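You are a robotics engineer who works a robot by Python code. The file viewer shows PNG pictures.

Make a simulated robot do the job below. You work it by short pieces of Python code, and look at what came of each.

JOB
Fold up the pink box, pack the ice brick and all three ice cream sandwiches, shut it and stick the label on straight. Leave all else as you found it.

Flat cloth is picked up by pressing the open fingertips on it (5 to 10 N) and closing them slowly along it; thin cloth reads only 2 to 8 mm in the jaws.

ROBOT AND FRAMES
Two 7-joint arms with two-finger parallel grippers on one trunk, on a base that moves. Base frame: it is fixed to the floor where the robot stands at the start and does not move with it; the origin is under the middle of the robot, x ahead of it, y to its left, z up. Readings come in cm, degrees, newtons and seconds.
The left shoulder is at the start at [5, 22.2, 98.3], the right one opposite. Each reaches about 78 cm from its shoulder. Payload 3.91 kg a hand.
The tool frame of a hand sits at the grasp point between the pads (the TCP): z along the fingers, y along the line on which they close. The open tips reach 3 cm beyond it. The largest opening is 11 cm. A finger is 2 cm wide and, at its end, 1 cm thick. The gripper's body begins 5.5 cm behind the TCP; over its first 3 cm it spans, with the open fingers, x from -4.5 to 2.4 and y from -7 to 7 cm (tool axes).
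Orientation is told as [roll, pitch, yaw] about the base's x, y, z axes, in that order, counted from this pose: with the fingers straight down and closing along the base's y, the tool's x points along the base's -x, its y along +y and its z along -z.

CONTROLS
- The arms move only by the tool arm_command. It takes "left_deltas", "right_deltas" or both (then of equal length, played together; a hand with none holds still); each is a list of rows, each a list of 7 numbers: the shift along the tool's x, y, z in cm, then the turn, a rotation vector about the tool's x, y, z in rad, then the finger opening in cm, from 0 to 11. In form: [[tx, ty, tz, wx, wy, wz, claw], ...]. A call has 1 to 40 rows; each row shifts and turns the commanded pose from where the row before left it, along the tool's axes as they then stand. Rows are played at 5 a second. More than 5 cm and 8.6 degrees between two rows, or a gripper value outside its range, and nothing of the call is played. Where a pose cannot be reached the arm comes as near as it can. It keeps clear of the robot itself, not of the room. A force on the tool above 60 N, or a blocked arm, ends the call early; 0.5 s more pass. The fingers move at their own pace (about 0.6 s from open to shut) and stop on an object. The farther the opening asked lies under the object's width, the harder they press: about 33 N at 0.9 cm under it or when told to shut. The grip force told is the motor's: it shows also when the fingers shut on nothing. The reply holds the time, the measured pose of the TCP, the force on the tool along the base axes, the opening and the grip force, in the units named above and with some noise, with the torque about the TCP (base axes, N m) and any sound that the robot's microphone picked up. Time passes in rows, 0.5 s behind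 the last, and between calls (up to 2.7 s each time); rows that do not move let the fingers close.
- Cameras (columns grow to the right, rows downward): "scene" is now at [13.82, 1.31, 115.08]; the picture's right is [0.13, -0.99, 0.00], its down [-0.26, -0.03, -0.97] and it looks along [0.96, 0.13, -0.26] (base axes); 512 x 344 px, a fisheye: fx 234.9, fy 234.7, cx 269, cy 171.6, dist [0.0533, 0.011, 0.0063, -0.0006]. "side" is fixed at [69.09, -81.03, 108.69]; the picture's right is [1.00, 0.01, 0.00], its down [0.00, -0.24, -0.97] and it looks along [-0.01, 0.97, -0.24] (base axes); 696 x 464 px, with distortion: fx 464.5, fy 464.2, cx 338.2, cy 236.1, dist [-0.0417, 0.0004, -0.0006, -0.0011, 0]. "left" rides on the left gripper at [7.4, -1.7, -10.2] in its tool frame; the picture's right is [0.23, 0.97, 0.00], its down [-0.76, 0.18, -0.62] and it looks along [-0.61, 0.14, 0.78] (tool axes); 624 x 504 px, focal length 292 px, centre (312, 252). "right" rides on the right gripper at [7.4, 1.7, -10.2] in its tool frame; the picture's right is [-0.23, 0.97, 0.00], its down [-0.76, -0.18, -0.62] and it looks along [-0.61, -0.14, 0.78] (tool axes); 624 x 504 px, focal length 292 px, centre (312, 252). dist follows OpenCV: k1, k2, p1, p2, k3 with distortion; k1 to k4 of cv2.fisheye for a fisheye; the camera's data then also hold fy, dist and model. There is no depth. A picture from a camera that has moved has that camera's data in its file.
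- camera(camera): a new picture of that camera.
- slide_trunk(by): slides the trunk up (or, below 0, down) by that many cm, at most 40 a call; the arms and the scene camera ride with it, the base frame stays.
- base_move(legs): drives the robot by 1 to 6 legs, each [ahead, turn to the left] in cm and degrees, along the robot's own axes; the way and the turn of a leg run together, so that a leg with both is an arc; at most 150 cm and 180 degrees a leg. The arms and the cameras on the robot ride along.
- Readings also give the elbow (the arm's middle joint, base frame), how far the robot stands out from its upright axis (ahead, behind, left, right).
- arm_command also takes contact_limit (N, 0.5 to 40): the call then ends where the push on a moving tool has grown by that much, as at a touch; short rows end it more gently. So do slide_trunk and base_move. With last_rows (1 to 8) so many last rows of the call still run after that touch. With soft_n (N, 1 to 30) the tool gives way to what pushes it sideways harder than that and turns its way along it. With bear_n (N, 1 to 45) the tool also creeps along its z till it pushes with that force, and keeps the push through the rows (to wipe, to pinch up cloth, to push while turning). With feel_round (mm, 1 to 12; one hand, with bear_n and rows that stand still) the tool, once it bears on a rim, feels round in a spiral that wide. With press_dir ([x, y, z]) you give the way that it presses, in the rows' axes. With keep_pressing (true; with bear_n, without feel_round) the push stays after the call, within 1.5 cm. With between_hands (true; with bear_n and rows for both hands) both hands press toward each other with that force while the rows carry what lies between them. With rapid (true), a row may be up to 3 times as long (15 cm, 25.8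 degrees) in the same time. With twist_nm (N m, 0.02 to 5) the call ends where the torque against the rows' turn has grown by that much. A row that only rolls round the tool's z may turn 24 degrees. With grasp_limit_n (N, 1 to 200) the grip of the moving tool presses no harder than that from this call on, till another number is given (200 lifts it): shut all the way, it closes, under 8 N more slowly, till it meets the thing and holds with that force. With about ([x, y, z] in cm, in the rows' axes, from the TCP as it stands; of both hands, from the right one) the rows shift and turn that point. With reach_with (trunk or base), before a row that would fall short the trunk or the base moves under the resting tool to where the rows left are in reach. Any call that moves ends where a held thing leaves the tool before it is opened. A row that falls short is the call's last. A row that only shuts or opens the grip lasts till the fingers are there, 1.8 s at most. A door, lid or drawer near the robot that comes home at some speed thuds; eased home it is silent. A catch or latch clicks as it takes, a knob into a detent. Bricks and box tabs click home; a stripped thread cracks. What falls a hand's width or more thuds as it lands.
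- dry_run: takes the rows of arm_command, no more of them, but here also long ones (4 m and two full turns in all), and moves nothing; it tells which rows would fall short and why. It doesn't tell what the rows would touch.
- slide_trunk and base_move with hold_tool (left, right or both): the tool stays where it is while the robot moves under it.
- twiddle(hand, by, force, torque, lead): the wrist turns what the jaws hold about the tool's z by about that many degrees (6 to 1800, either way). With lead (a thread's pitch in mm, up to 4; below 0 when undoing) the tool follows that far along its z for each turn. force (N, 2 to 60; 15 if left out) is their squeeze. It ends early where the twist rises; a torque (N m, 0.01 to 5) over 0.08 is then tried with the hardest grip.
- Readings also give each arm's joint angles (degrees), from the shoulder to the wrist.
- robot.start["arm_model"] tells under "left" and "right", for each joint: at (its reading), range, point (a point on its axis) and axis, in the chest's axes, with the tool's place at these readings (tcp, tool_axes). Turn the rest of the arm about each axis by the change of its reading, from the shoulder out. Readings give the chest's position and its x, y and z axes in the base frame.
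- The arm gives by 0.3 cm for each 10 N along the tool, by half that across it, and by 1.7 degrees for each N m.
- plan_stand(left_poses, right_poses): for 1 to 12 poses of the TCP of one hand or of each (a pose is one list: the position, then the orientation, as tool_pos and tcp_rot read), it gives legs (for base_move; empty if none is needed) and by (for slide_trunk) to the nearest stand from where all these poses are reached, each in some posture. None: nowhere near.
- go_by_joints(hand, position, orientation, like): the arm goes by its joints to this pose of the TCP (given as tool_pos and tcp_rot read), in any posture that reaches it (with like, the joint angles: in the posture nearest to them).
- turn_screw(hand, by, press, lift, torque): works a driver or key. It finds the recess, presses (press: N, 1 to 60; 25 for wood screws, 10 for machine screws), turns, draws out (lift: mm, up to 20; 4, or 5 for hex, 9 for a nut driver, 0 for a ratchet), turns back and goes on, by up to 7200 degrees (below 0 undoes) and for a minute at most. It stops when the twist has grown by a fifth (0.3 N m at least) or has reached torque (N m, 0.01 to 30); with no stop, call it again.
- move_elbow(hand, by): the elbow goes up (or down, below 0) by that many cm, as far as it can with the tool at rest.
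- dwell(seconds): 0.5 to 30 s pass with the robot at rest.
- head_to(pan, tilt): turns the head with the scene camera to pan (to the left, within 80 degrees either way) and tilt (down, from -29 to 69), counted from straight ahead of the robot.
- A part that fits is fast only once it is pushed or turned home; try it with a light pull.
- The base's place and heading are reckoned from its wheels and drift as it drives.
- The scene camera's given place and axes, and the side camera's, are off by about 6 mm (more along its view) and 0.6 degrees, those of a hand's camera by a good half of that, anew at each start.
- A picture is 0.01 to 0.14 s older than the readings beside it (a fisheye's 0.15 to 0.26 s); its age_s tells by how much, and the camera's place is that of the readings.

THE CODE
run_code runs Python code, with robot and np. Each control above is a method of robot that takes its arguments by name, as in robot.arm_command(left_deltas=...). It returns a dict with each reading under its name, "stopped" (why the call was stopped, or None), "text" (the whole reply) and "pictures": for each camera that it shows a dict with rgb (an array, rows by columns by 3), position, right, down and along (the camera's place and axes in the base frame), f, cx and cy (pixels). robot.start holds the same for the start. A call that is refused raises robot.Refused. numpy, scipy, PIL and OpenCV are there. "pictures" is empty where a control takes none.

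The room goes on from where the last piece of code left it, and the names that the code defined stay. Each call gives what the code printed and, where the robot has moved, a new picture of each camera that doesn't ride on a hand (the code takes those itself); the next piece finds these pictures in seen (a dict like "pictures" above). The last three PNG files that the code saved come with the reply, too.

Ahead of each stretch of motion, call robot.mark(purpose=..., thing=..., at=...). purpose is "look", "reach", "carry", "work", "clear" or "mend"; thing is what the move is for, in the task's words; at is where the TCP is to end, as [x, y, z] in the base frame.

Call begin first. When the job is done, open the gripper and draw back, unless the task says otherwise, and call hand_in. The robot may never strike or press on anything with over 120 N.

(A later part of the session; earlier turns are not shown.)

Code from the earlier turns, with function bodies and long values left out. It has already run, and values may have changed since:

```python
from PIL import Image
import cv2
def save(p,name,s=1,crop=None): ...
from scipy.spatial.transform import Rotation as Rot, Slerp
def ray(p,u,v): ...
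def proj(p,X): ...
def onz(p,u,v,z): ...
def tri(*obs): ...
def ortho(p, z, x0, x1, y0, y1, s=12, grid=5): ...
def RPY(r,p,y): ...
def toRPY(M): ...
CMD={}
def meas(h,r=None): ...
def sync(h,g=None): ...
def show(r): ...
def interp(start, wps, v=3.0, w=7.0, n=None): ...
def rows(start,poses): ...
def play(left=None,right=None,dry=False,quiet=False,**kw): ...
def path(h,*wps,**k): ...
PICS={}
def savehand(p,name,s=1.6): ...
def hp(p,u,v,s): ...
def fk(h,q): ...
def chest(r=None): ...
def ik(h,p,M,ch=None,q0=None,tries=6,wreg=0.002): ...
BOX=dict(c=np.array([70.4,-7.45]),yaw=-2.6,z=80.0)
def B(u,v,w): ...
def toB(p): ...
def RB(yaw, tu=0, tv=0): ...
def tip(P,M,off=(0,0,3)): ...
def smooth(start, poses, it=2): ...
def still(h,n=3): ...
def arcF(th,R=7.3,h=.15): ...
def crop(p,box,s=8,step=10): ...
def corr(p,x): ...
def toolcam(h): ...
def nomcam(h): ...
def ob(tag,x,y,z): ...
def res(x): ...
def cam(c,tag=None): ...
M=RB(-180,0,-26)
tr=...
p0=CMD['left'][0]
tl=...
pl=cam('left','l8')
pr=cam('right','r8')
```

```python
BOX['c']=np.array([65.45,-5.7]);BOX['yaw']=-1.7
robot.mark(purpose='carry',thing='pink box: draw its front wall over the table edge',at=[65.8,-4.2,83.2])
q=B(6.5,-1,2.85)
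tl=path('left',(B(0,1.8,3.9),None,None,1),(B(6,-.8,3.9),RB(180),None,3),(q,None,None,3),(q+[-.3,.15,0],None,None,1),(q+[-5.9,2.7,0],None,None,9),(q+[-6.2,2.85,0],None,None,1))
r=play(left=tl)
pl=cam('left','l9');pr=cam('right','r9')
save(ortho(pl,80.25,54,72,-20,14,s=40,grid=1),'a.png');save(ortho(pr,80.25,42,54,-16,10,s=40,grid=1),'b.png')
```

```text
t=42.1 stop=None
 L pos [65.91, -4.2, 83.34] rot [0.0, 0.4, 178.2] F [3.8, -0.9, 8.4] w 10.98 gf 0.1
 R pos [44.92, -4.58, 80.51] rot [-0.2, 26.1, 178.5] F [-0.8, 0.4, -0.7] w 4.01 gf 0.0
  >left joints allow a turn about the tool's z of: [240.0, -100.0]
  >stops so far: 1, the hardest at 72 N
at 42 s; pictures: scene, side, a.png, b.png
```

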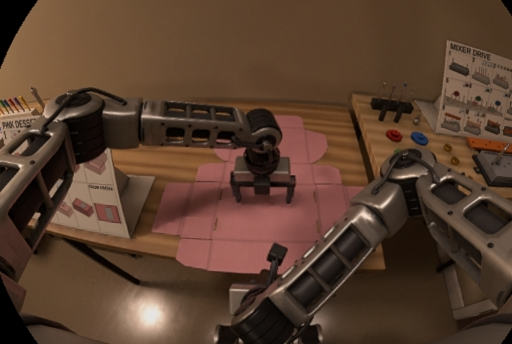

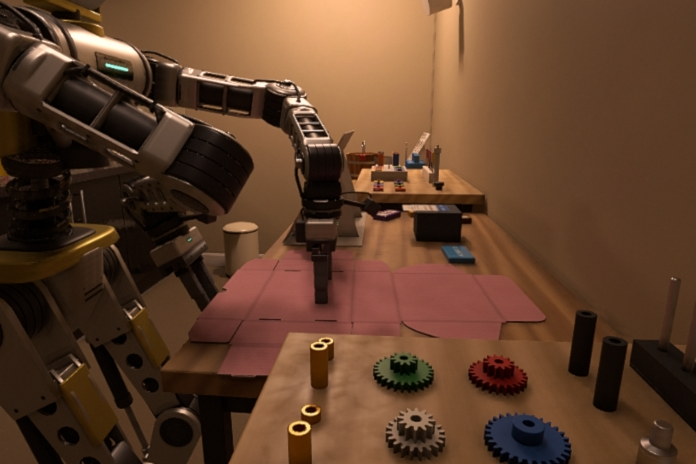

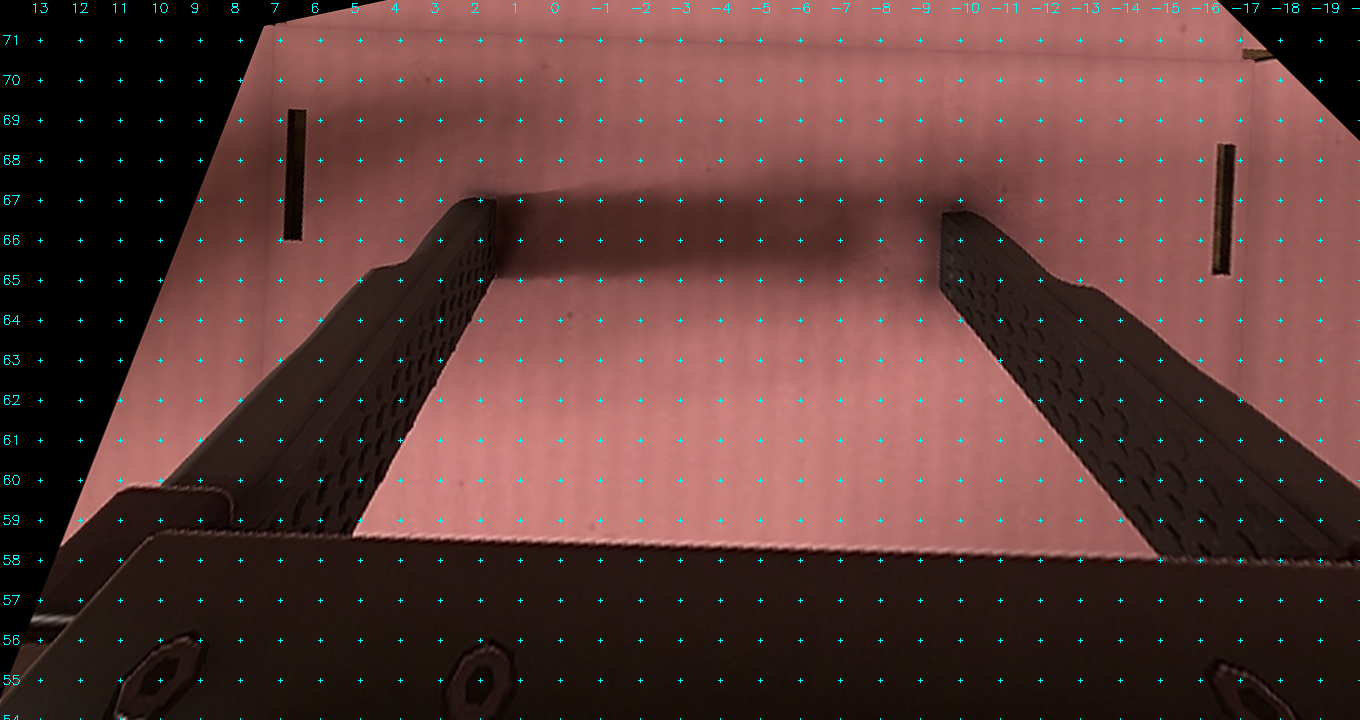

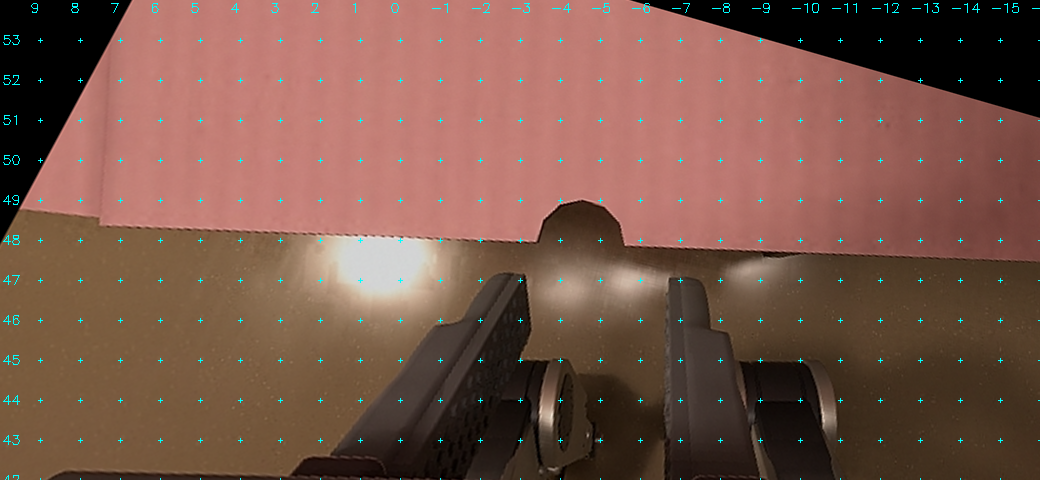

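```python
BOX['c']=np.array([63.0,-5.0]);BOX['yaw']=-2.15
robot.mark(purpose='work',thing='pink box: fold the front wall up',at=list(B(-8,0,8)))
r=play(left=still('left',3),bear_n=15,keep_pressing=True,quiet=True);print(r['left_force'])
def frontpose(th,phi=26,d=1.8,R=7.12,v=0.2):
    t=np.radians(th);f=np.radians(phi);M=RB(-180,0,-phi)
    rad=np.array([-np.cos(t),0,np.sin(t)]);out=np.array([-np.sin(t),0,-np.cos(t)]);H=np.array([-8.0,v,.15])
    if th<90-phi: T=H+R*rad+.15*out+d*np.array([np.sin(f),0,-np.cos(f)])
    else: T=H+(R-d)*rad+.15*out
    return (tip(B(*T),M,(1,0,3)),M,4)
a=frontpose(0);print(a[0],CMD['right'][0],B(-15.12,0,0))
tr=path('right',(a[0]+[-.25,0,.1],a[1],4,3))+[frontpose(t) for t in (2,5,9,14,20,26,32,38,43,45,45,45)]
r=play(right=tr);print(r['right_moment'])
save(cam('side'),'a.png',5,(170,220,400,390));save(cam('right'),'b.png',1.3)
```

```text
[2.4, -0.9, 15.0]
[46.47 -4.18 80.64] [44.99 -4.53 80.46] [47.89 -4.43 80.  ]
t=46.0 stop=None
 L pos [65.9, -4.2, 83.33] rot [0.0, 0.5, 178.2] F [3.2, -1.2, 15.1] w 10.98 gf 0.0
 R pos [48.03, -4.39, 85.78] rot [0.0, 25.9, 178.0] F [-4.9, 0.1, -0.5] w 3.98 gf 0.1
  >right joints allow a turn about the tool's z of: [70.0, -330.0]
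  >stops so far: 1, the hardest at 72 N
[0.01, 0.05, -0.05]
at 46 s; pictures: scene, side, a.png, b.png
```

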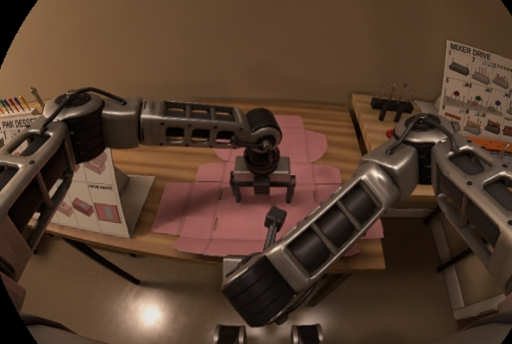

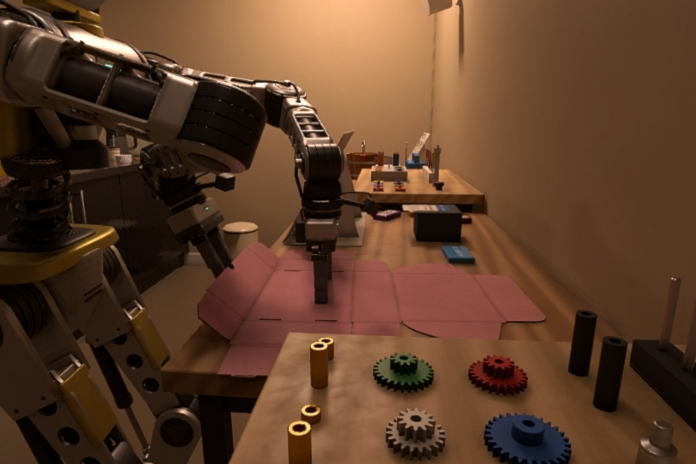

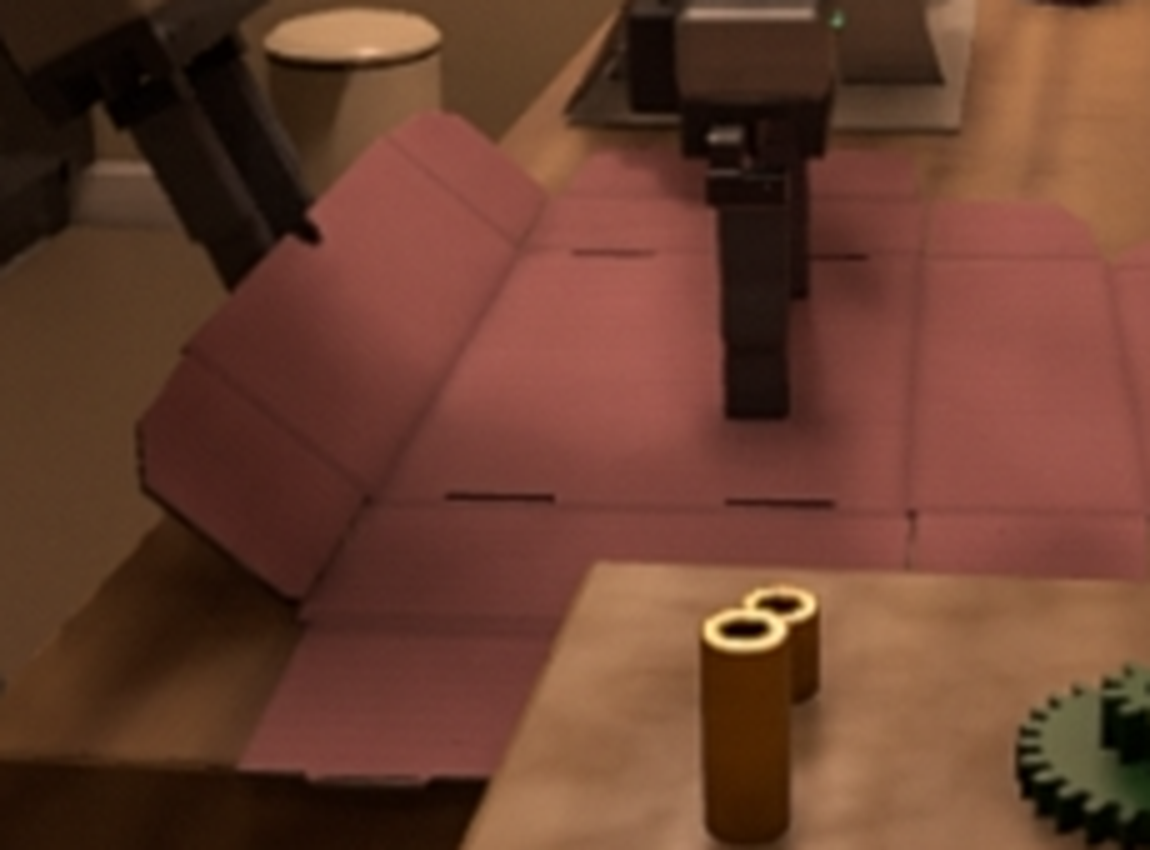

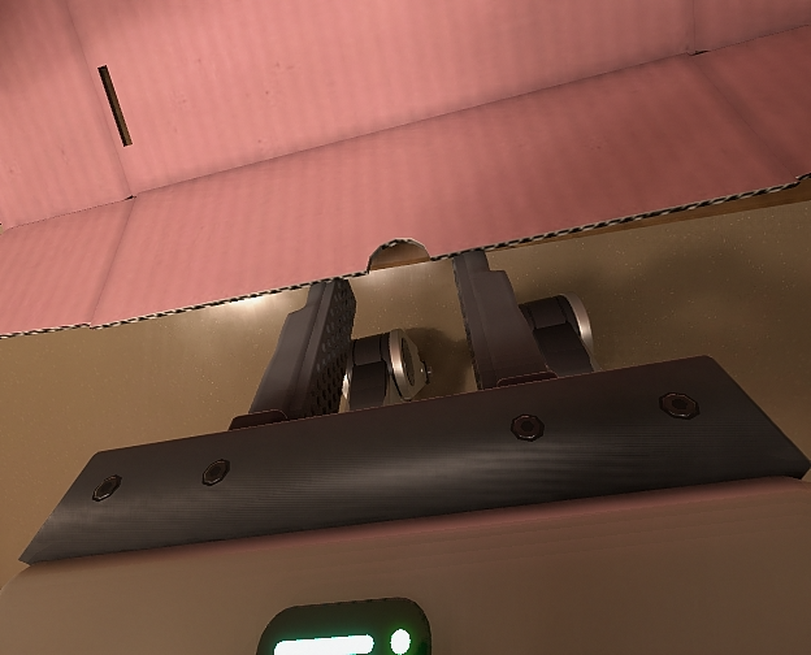

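```python
tr=[frontpose(t) for t in (52,62,72,82,92,102,111,118,120,120,120)]
r=play(right=tr);print(r['right_moment'])
s1=cam('side','fw120');save(s1,'a.png',5,(170,220,400,390))
tr=[frontpose(t) for t in (114,104,94,86,80,80,80)]
r=play(right=tr);print(r['right_moment'])
s2=cam('side','fw80');save(s2,'b.png',5,(170,220,400,390));save(cam('right'),'c.png',1.3)
```

```text
t=48.3 stop=None
 L pos [65.9, -4.2, 83.33] rot [0.0, 0.5, 178.2] F [3.0, -0.9, 14.6] w 10.98 gf 0.1
 R pos [55.06, -4.43, 87.25] rot [0.1, 26.0, 178.0] F [-3.0, -0.2, 3.2] w 4.02 gf 0.1
  >right joints allow a turn about the tool's z of: [90.0, -220.0]
  >stops so far: 1, the hardest at 72 N
[-0.06, 0.04, -0.07]
t=50.2 stop=None
 L pos [65.9, -4.2, 83.33] rot [0.0, 0.4, 178.2] F [3.4, -1.4, 14.7] w 10.98 gf 0.0
 R pos [51.48, -4.38, 87.65] rot [-0.1, 26.2, 178.0] F [-1.9, 0.5, -0.3] w 4.00 gf 0.1
  >right joints allow a turn about the tool's z of: [80.0, -210.0]
  >stops so far: 1, the hardest at 72 N
[-0.02, 0.06, -0.03]
at 50 s; pictures: scene, side, a.png, b.png, c.png
```

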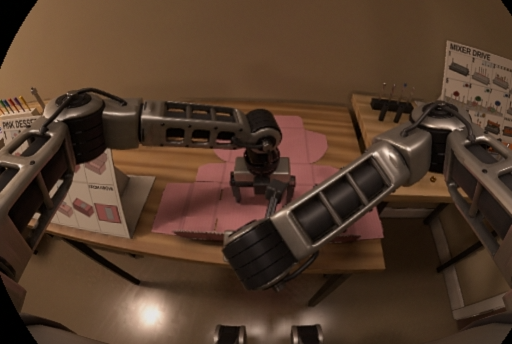

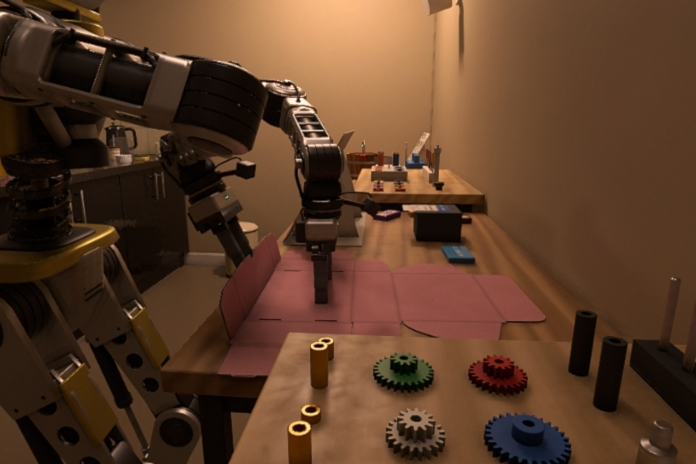

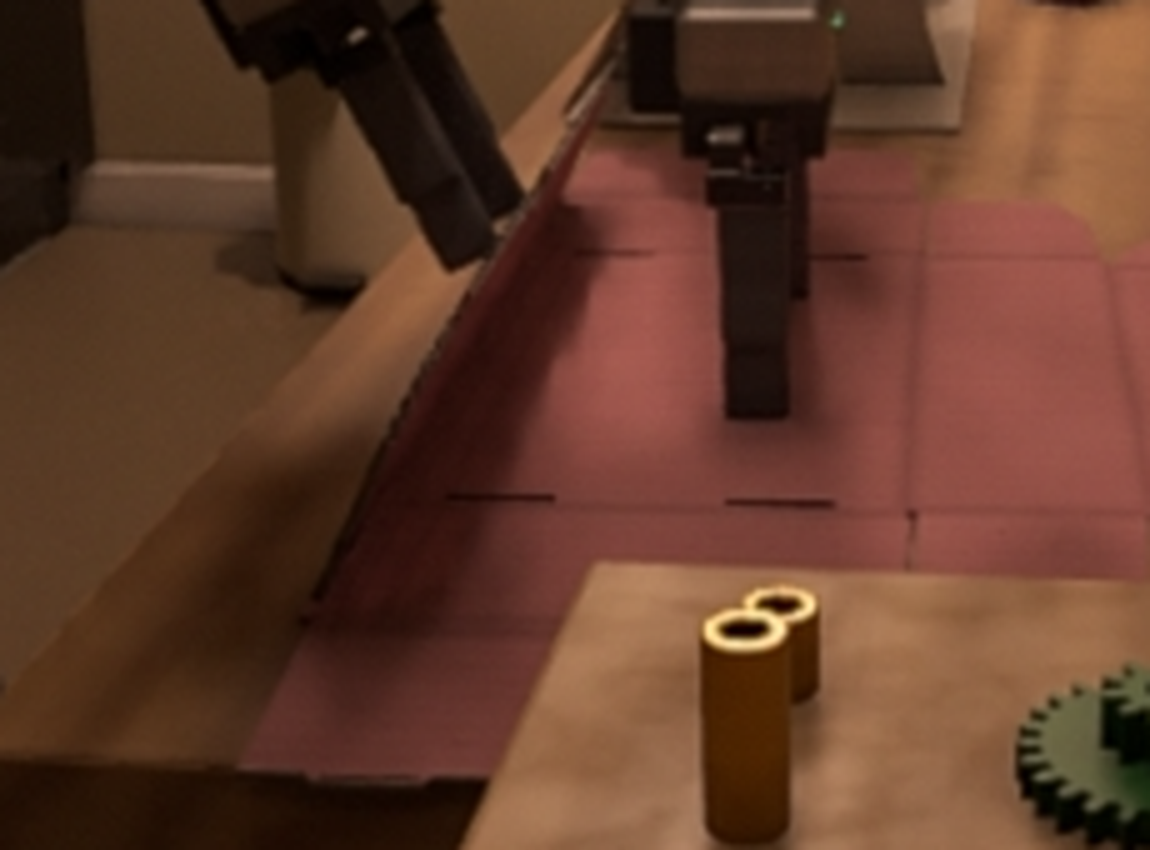

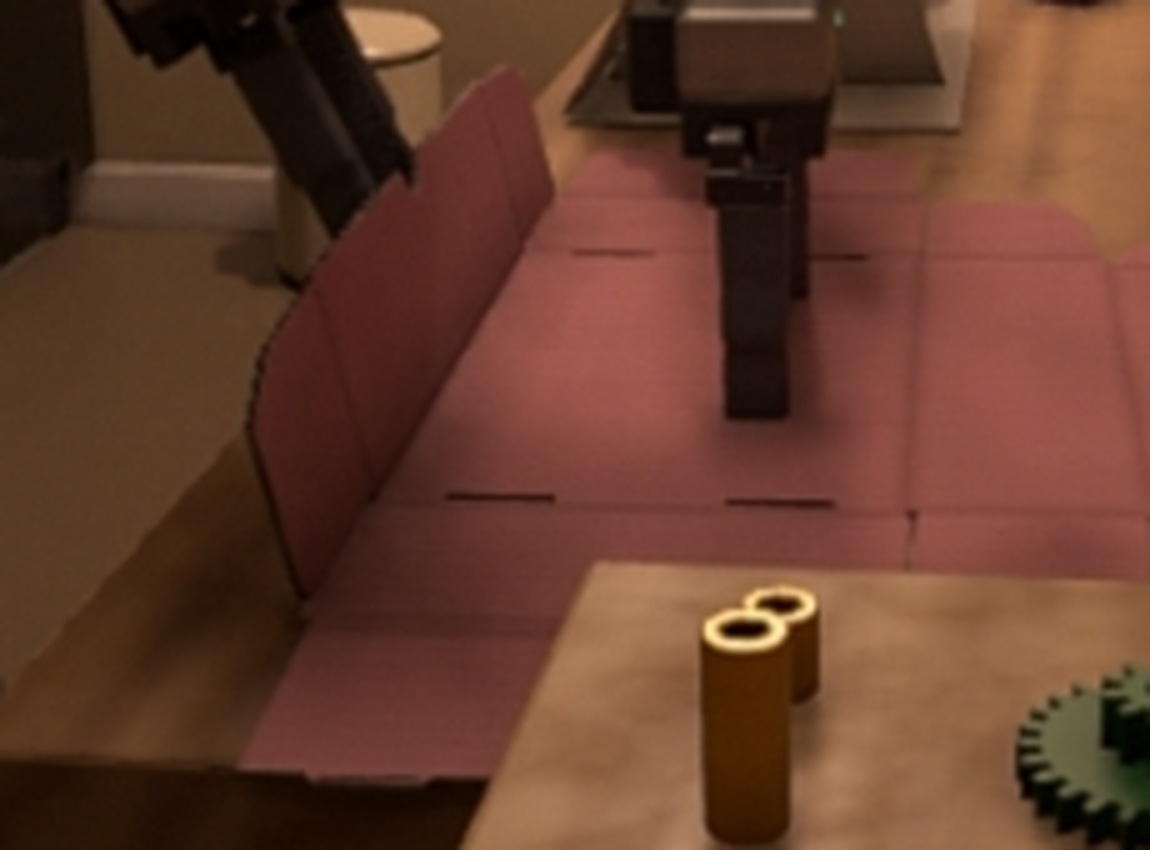

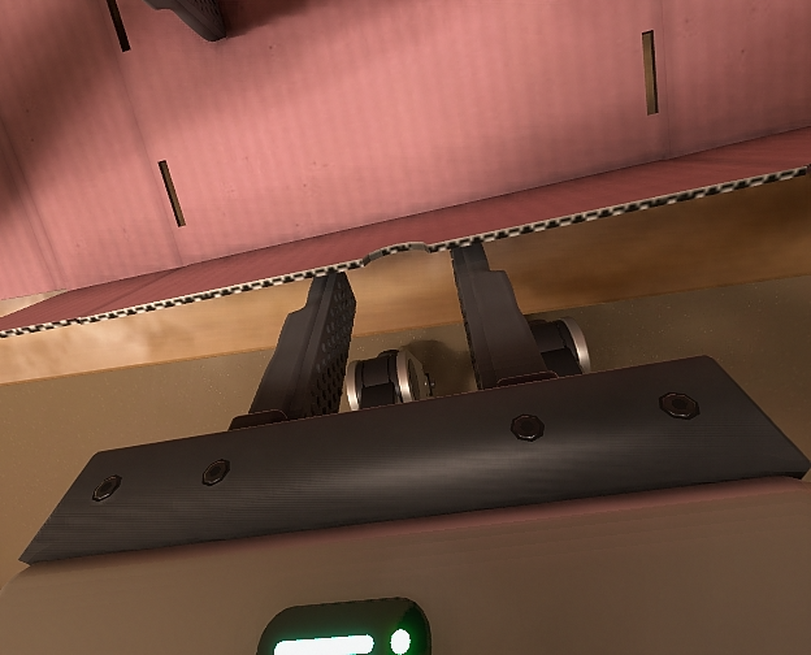

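```python
def frontpose2(th,phi,r=5.6,v=.2):
    t=np.radians(th);f=np.radians(phi);M=RB(-180,0,-phi)
    rad=np.array([-np.cos(t),0,np.sin(t)]);out=np.array([-np.sin(t),0,-np.cos(t)]);H=np.array([-8.0,v,.2])
    T=H+r*rad+.2*out
    xt=np.array([np.cos(f),0,np.sin(f)])   # tool x in box axes
    pen=max(0,2*xt@out)                    # rear corner deeper than the front one
    return (tip(B(*(T+pen*out)),M,(1,0,3)),M,4)
tr=[frontpose2(t,f) for t,f in ((90,27),(102,30),(114,34),(126,38),(137,42),(147,45),(155,45),(160,45),(160,45),(160,45))]
print(np.array([t[0] for t in tr]))
r=play(right=tr);print(r['right_moment'])
s1=cam('side','fw160');save(s1,'a.png',5,(170,220,400,390))
```

```text
[[52.56 -4.41 88.02]
 [53.62 -4.45 87.82]
 [54.6  -4.48 87.33]
 [55.51 -4.52 86.6 ]
 [56.22 -4.55 85.73]
 [56.54 -4.56 85.18]
 [56.89 -4.57 84.78]
 [57.09 -4.58 84.51]
 [57.09 -4.58 84.51]
 [57.09 -4.58 84.51]]
t=52.5 stop=None
 L pos [65.89, -4.2, 83.33] rot [0.0, 0.6, 178.2] F [4.4, 0.1, 16.0] w 10.98 gf 0.0
 R pos [56.59, -4.6, 85.3] rot [-0.1, 45.2, 177.6] F [-11.4, -3.5, 15.4] w 4.01 gf 0.9
  >right joints allow a turn about the tool's z of: [50.0, -330.0]
  >stops so far: 1, the hardest at 72 N
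[-0.17, 0.07, -0.16]
at 53 s; pictures: scene, side, a.png
```

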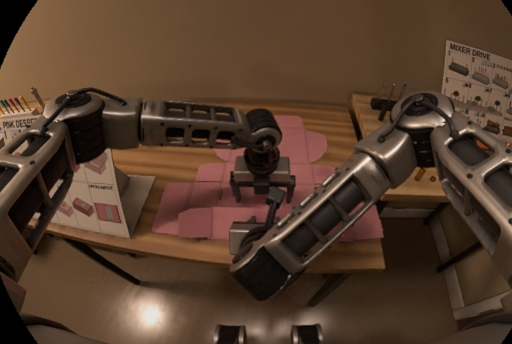

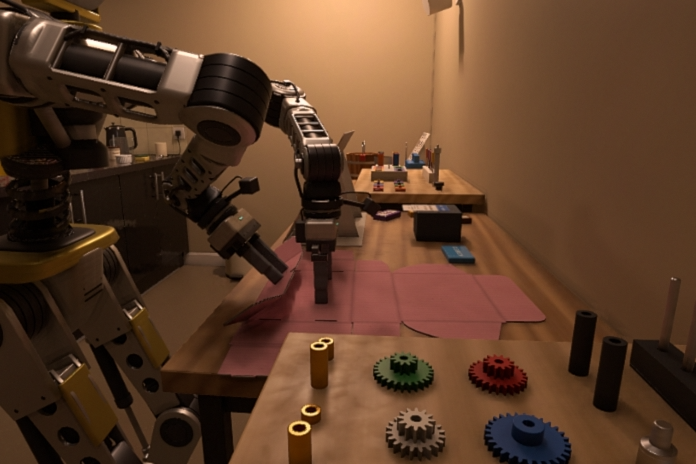

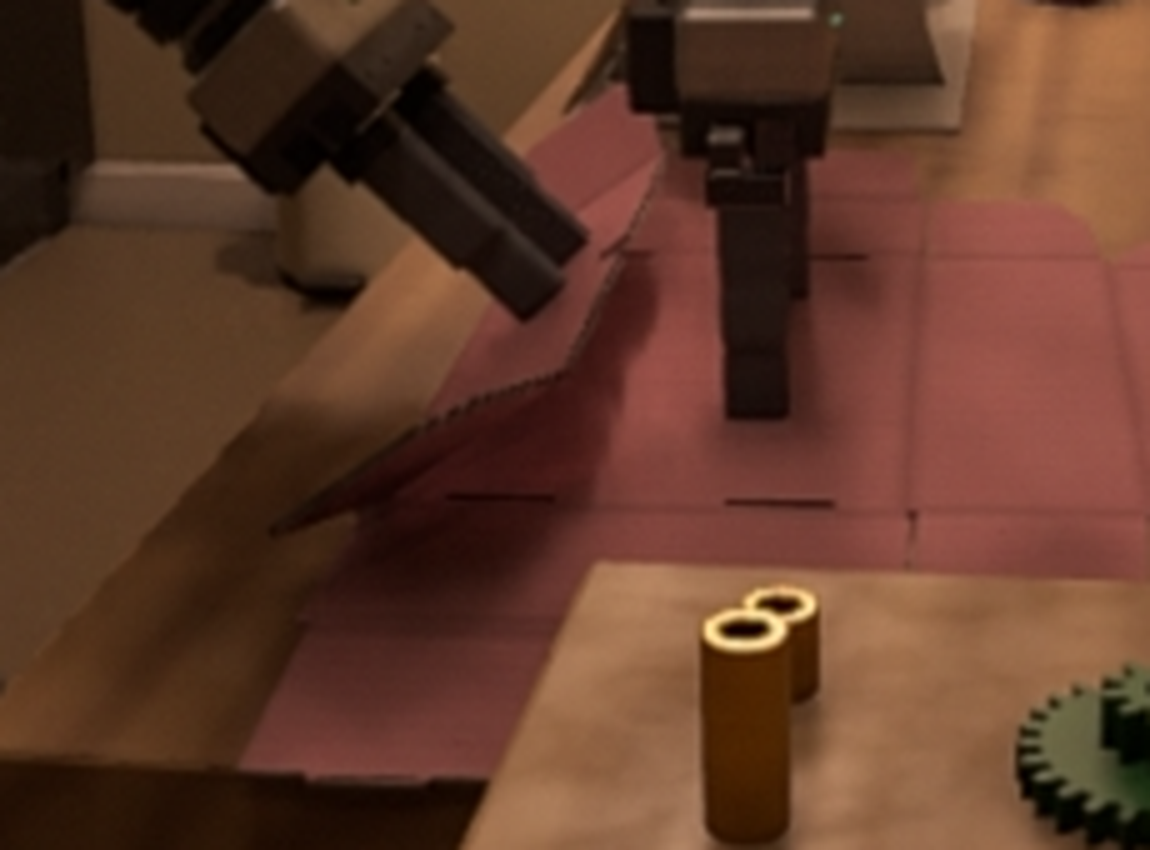

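```python
tr=[frontpose2(t,f) for t,f in ((148,45),(135,42),(122,38),(110,34),(98,30),(88,26),(78,26),(78,26),(78,26))]
r=play(right=tr);print(r['right_moment'])
s1=cam('side','fwrest');save(s1,'a.png',5,(170,220,400,390));save(cam('right'),'c.png',1.3)
```

```text
t=55.2 stop=None
 L pos [65.9, -4.2, 83.33] rot [0.0, 0.5, 178.2] F [2.5, 0.0, 15.1] w 10.98 gf 0.0
 R pos [51.27, -4.38, 87.9] rot [0.2, 26.4, 177.8] F [0.0, 0.2, -0.1] w 4.01 gf 0.1
  >right joints allow a turn about the tool's z of: [80.0, -200.0]
  >stops so far: 1, the hardest at 72 N
[-0.01, 0.02, -0.01]
at 55 s; pictures: scene, side, a.png, c.png
```

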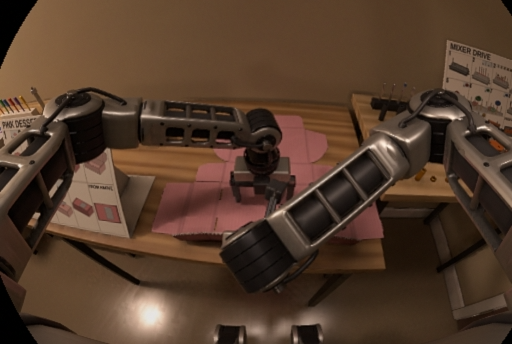

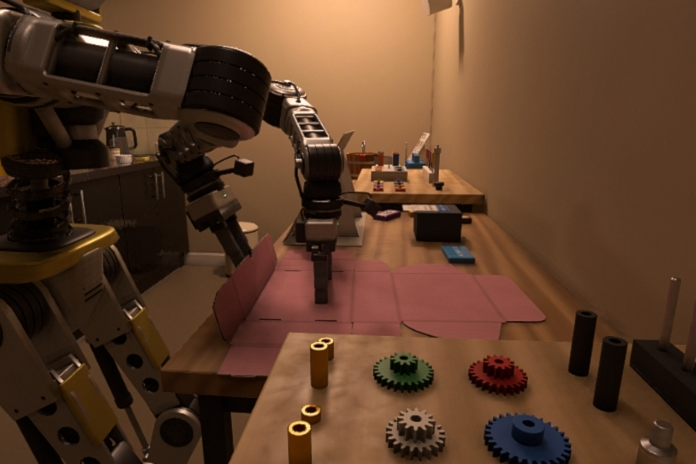

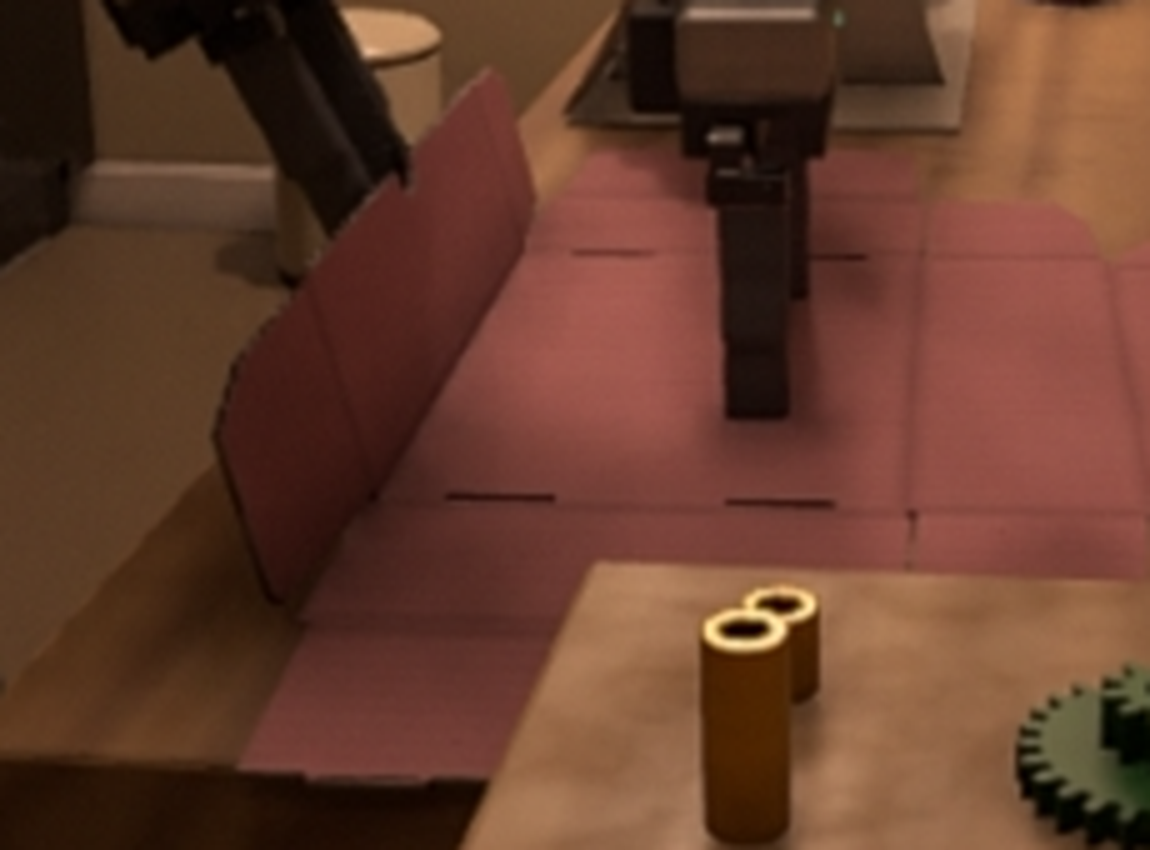

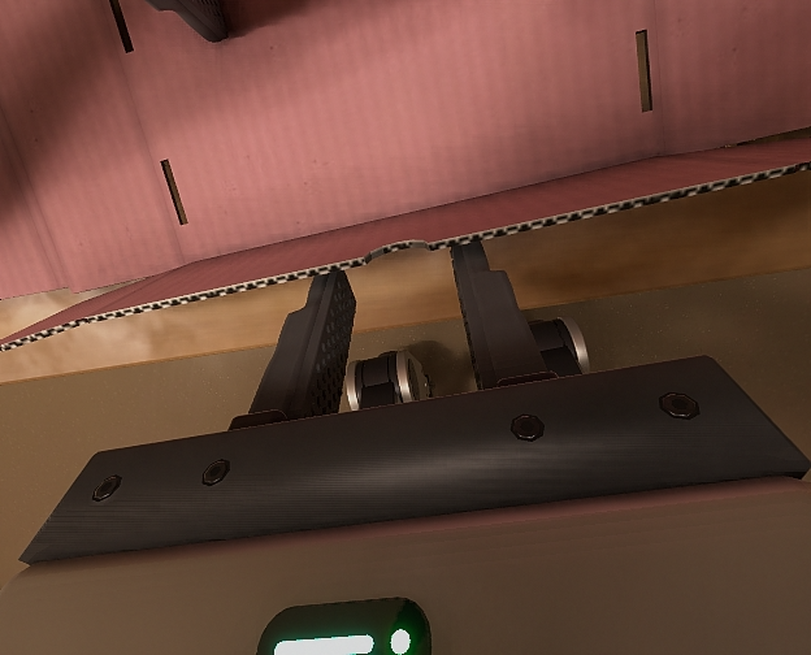

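```python
def earF(side,g,M,lean=11,rho=5.3,a=3.0,grip=.3):
    l=np.radians(lean);up=np.array([-np.sin(l),0,np.cos(l)]);n=np.array([np.cos(l),0,np.sin(l)]);y=np.array([0,side,0.])
    t=np.radians(g);d=np.cos(t)*y+np.sin(t)*n;o=np.sin(t)*y-np.cos(t)*n
    P=np.array([-8,12.1*side,.15])+a*up+rho*d+(1.15*abs(np.sin(t))+abs(np.cos(t))+.15)*o
    return (tip(B(*P),M),M,grip)
M=RB(-180,0,-13)
robot.mark(purpose='work',thing='pink box: fold the right front ear in',at=list(earF(-1,150,M)[0]))
st=earF(-1,-14,M)
tr=path('right',(B(-12.6,-4,7.5),RB(-180,0,-22),2,2),(B(-12.8,-13.5,6.3),RB(-180,0,-15),.3,3),(st[0],M,.3,2))+[earF(-1,g,M) for g in (2,20,38,56,74,92,108,122,134,144,150,150,150)]
tr=smooth(CMD['right'],tr,1)
play(right=tr,dry=True)
r=play(right=tr);print(r['right_moment'])
save(cam('side'),'a.png',5,(170,220,400,390));save(cam('right','e1'),'b.png',1.5);save(cam('left','e1l'),'c.png',1.5)
```

```text
every row is in reach
t=59.3 stop=None
 L pos [65.9, -4.19, 83.33] rot [0.0, 0.5, 178.2] F [2.7, 0.0, 14.8] w 10.98 gf 0.1
 R pos [57.49, -13.27, 86.93] rot [0.0, 13.4, 177.9] F [0.2, -0.5, 0.7] w 0.36 gf 0.2
  >right joints allow a turn about the tool's z of: [110.0, -290.0]
  >stops so far: 1, the hardest at 72 N
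[0.0, 0.03, -0.02]
at 59 s; pictures: scene, side, a.png, b.png, c.png
```

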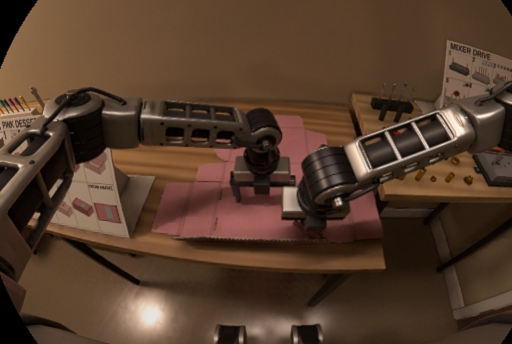

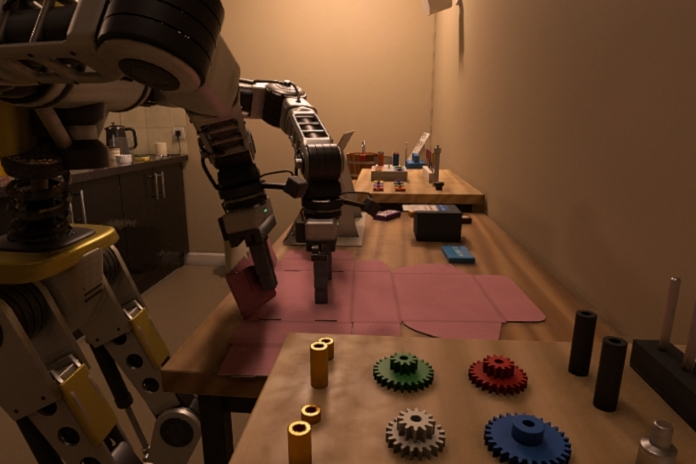

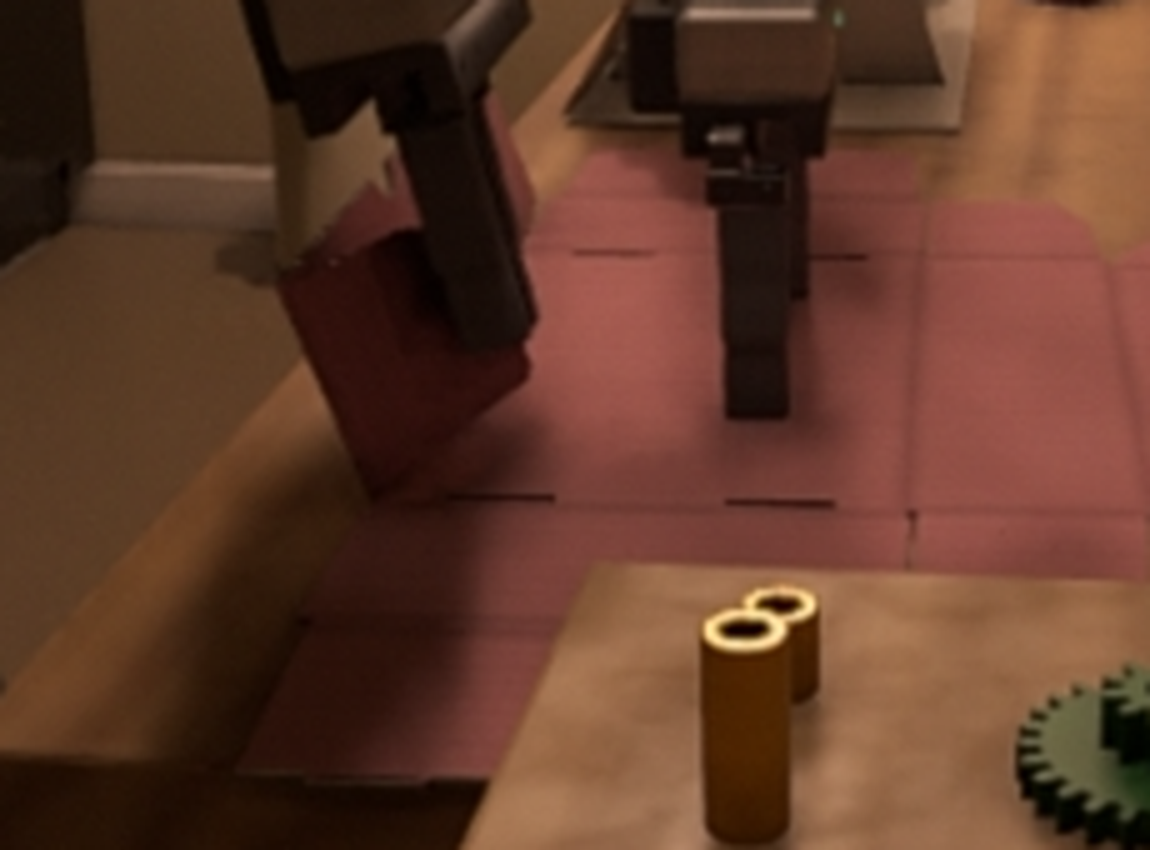

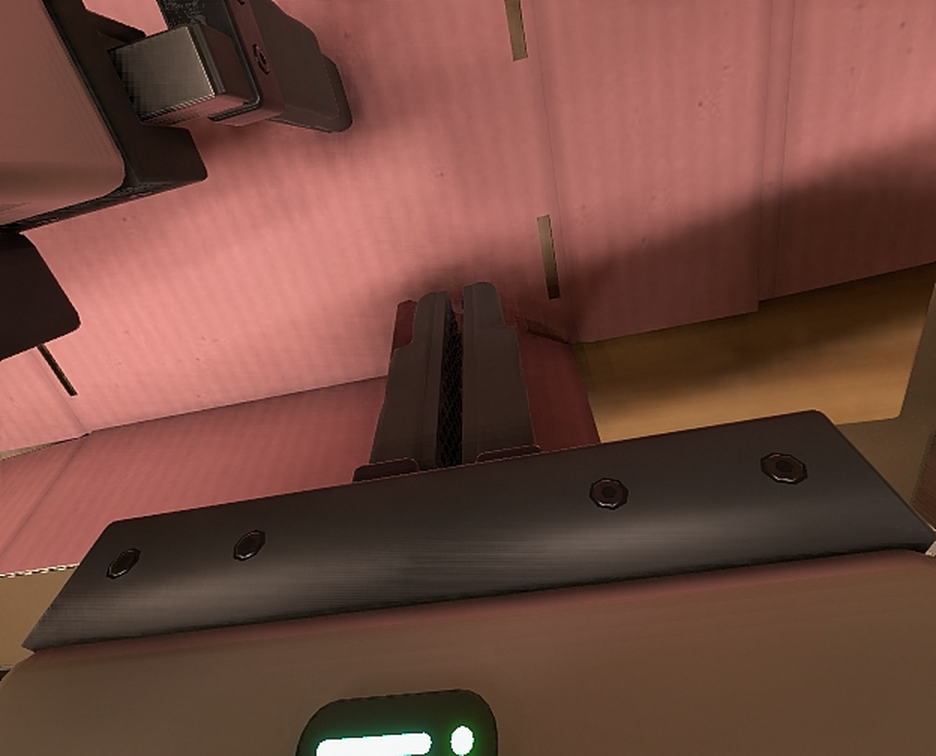

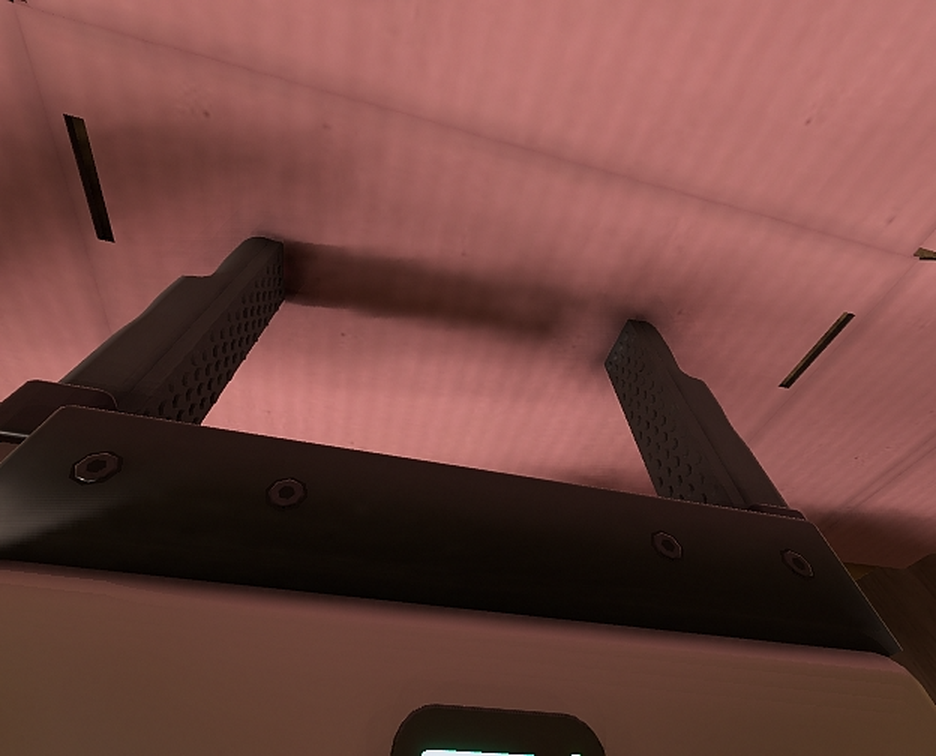

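```python
ANG=dict(F=66,K=0,FL=-6,FR=130,KL=0,KR=0,SL=0,SR=0,BL=0,BR=0,IL=0,IR=0,L=0,DL=0,DR=0,T=0)
def T4(t=(0,0,0),ax=None,a=0):
    M=np.eye(4);M[:3,3]=t
    if ax: M[:3,:3]=Rot.from_euler(ax,a,degrees=True).as_matrix()
    return M
HW=7.15
def panels(A,c=None,yaw=None):
    c=BOX['c'] if c is None else c;yaw=BOX['yaw'] if yaw is None else yaw
    W=T4((c[0],c[1],BOX['z']+.15),'z',yaw);o={}
    def add(n,T,pts): o[n]=(np.c_[np.array(pts,float),np.zeros(len(pts)),np.ones(len(pts))]@T.T)[:,:3]
    def hinge(T,x,y,dirdeg,a): return T@T4((x,y,0),'z',dirdeg)@T4(ax='y',a=-a)
    add('floor',W,[(-8,-12.22),(8,-12.22),(8,12.22),(-8,12.22)])
    for s in(1,-1):
        for u in(1,-1): add('slot%d%d'%(s,u),W@T4((0,0,.15)),[(u*2.55,s*11.4),(u*5.85,s*11.4),(u*5.85,s*11.85),(u*2.55,s*11.85)])
    for n,d,sg in(('F',180,-1),('K',0,1)):
        T=hinge(W,8*sg,0,d,A[n]);add(n,T,[(0,-12.08),(HW,-12.08),(HW,12.08),(0,12.08)])
        for sn,s in(('L',1),('R',-1)):
            k=s*sg;E=hinge(T,0,12.08*k,90*k,A[n+sn])
            add(n+sn,E,[(0,-k*.25),(7.2,-k*.25),(7.45,-k*.55),(7.45,-k*5.2),(5.1,-k*6.5),(0,-k*6.95)])
        if n=='K':
            Ld=hinge(T,HW+.1,0,0,A['L']);add('L',Ld,[(0,-11.25),(15.6,-11.25),(15.6,11.25),(0,11.25)])
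            add('T',hinge(Ld,15.6,0,0,A['T']),[(0,-10.8),(5.2,-10.8),(6.5,-10),(6.9,-8.8),(6.9,8.8),(6.5,10),(5.2,10.8),(0,10.8)])
            for sn,s in(('L',1),('R',-1)):
                add('D'+sn,hinge(Ld,0,11.25*s,90*s,A['D'+sn]),[(0,-s*.2),(1.6,-s*.7),(3.6,-s*2.4),(5.4,-s*5.2),(6.5,-s*8.5),(6.5,-s*12.6),(0,-s*14.8)])
    for sn,s in(('L',1),('R',-1)):
        T=hinge(W,0,12.22*s,90*s,A['S'+sn]);add('S'+sn,T,[(0,-8),(7.4,-8),(7.4,8),(0,8)])
        T=hinge(T,7.4,0,0,A['B'+sn]);add('B'+sn,T,[(0,-7.65),(.62,-7.65),(.62,7.65),(0,7.65)])
        T=hinge(T,.62,0,0,A['I'+sn]);add('I'+sn,T,[(0,-7.65),(7.2,-7.35),(7.2,7.35),(0,7.65)])
    return o
def over(p,A=None,box=None,s=3,only=None,flip=False,gam=.8):
    A=A or ANG;h,w=p['rgb'].shape[:2];box=box or (0,0,w,h)
    im=np.array(Image.fromarray(p['rgb']).crop(box).resize((int((box[2]-box[0])*s),int((box[3]-box[1])*s)),Image.BICUBIC))
    im=(255*(im/255.)**gam).astype(np.uint8)
    for n,P in panels(A).items():
        if only and n not in only: continue
        Q=np.concatenate([np.linspace(P[i],P[(i+1)%len(P)],8) for i in range(len(P))])
        uv=(proj(p,Q)-box[:2]+.5)*s
        for a,b in zip(uv[:-1],uv[1:]):
            if np.isfinite(a).all() and np.isfinite(b).all() and abs(a).max()<5000 and abs(b).max()<5000: cv2.line(im,tuple((a*8).astype(int).tolist()),tuple((b*8).astype(int).tolist()),(0,255,255),1,cv2.LINE_AA,3)
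    return np.ascontiguousarray(im[::-1,::-1]) if flip else im
sd=cam('side');sc=cam('scene')
save(over(sd,box=(170,220,560,390),s=4),'a.png');save(over(PICS['e1'],s=2),'b.png');save(over(sc,box=(130,100,400,280),s=5),'c.png')
```

```text
at 59 s; pictures: a.png, b.png, c.png
```

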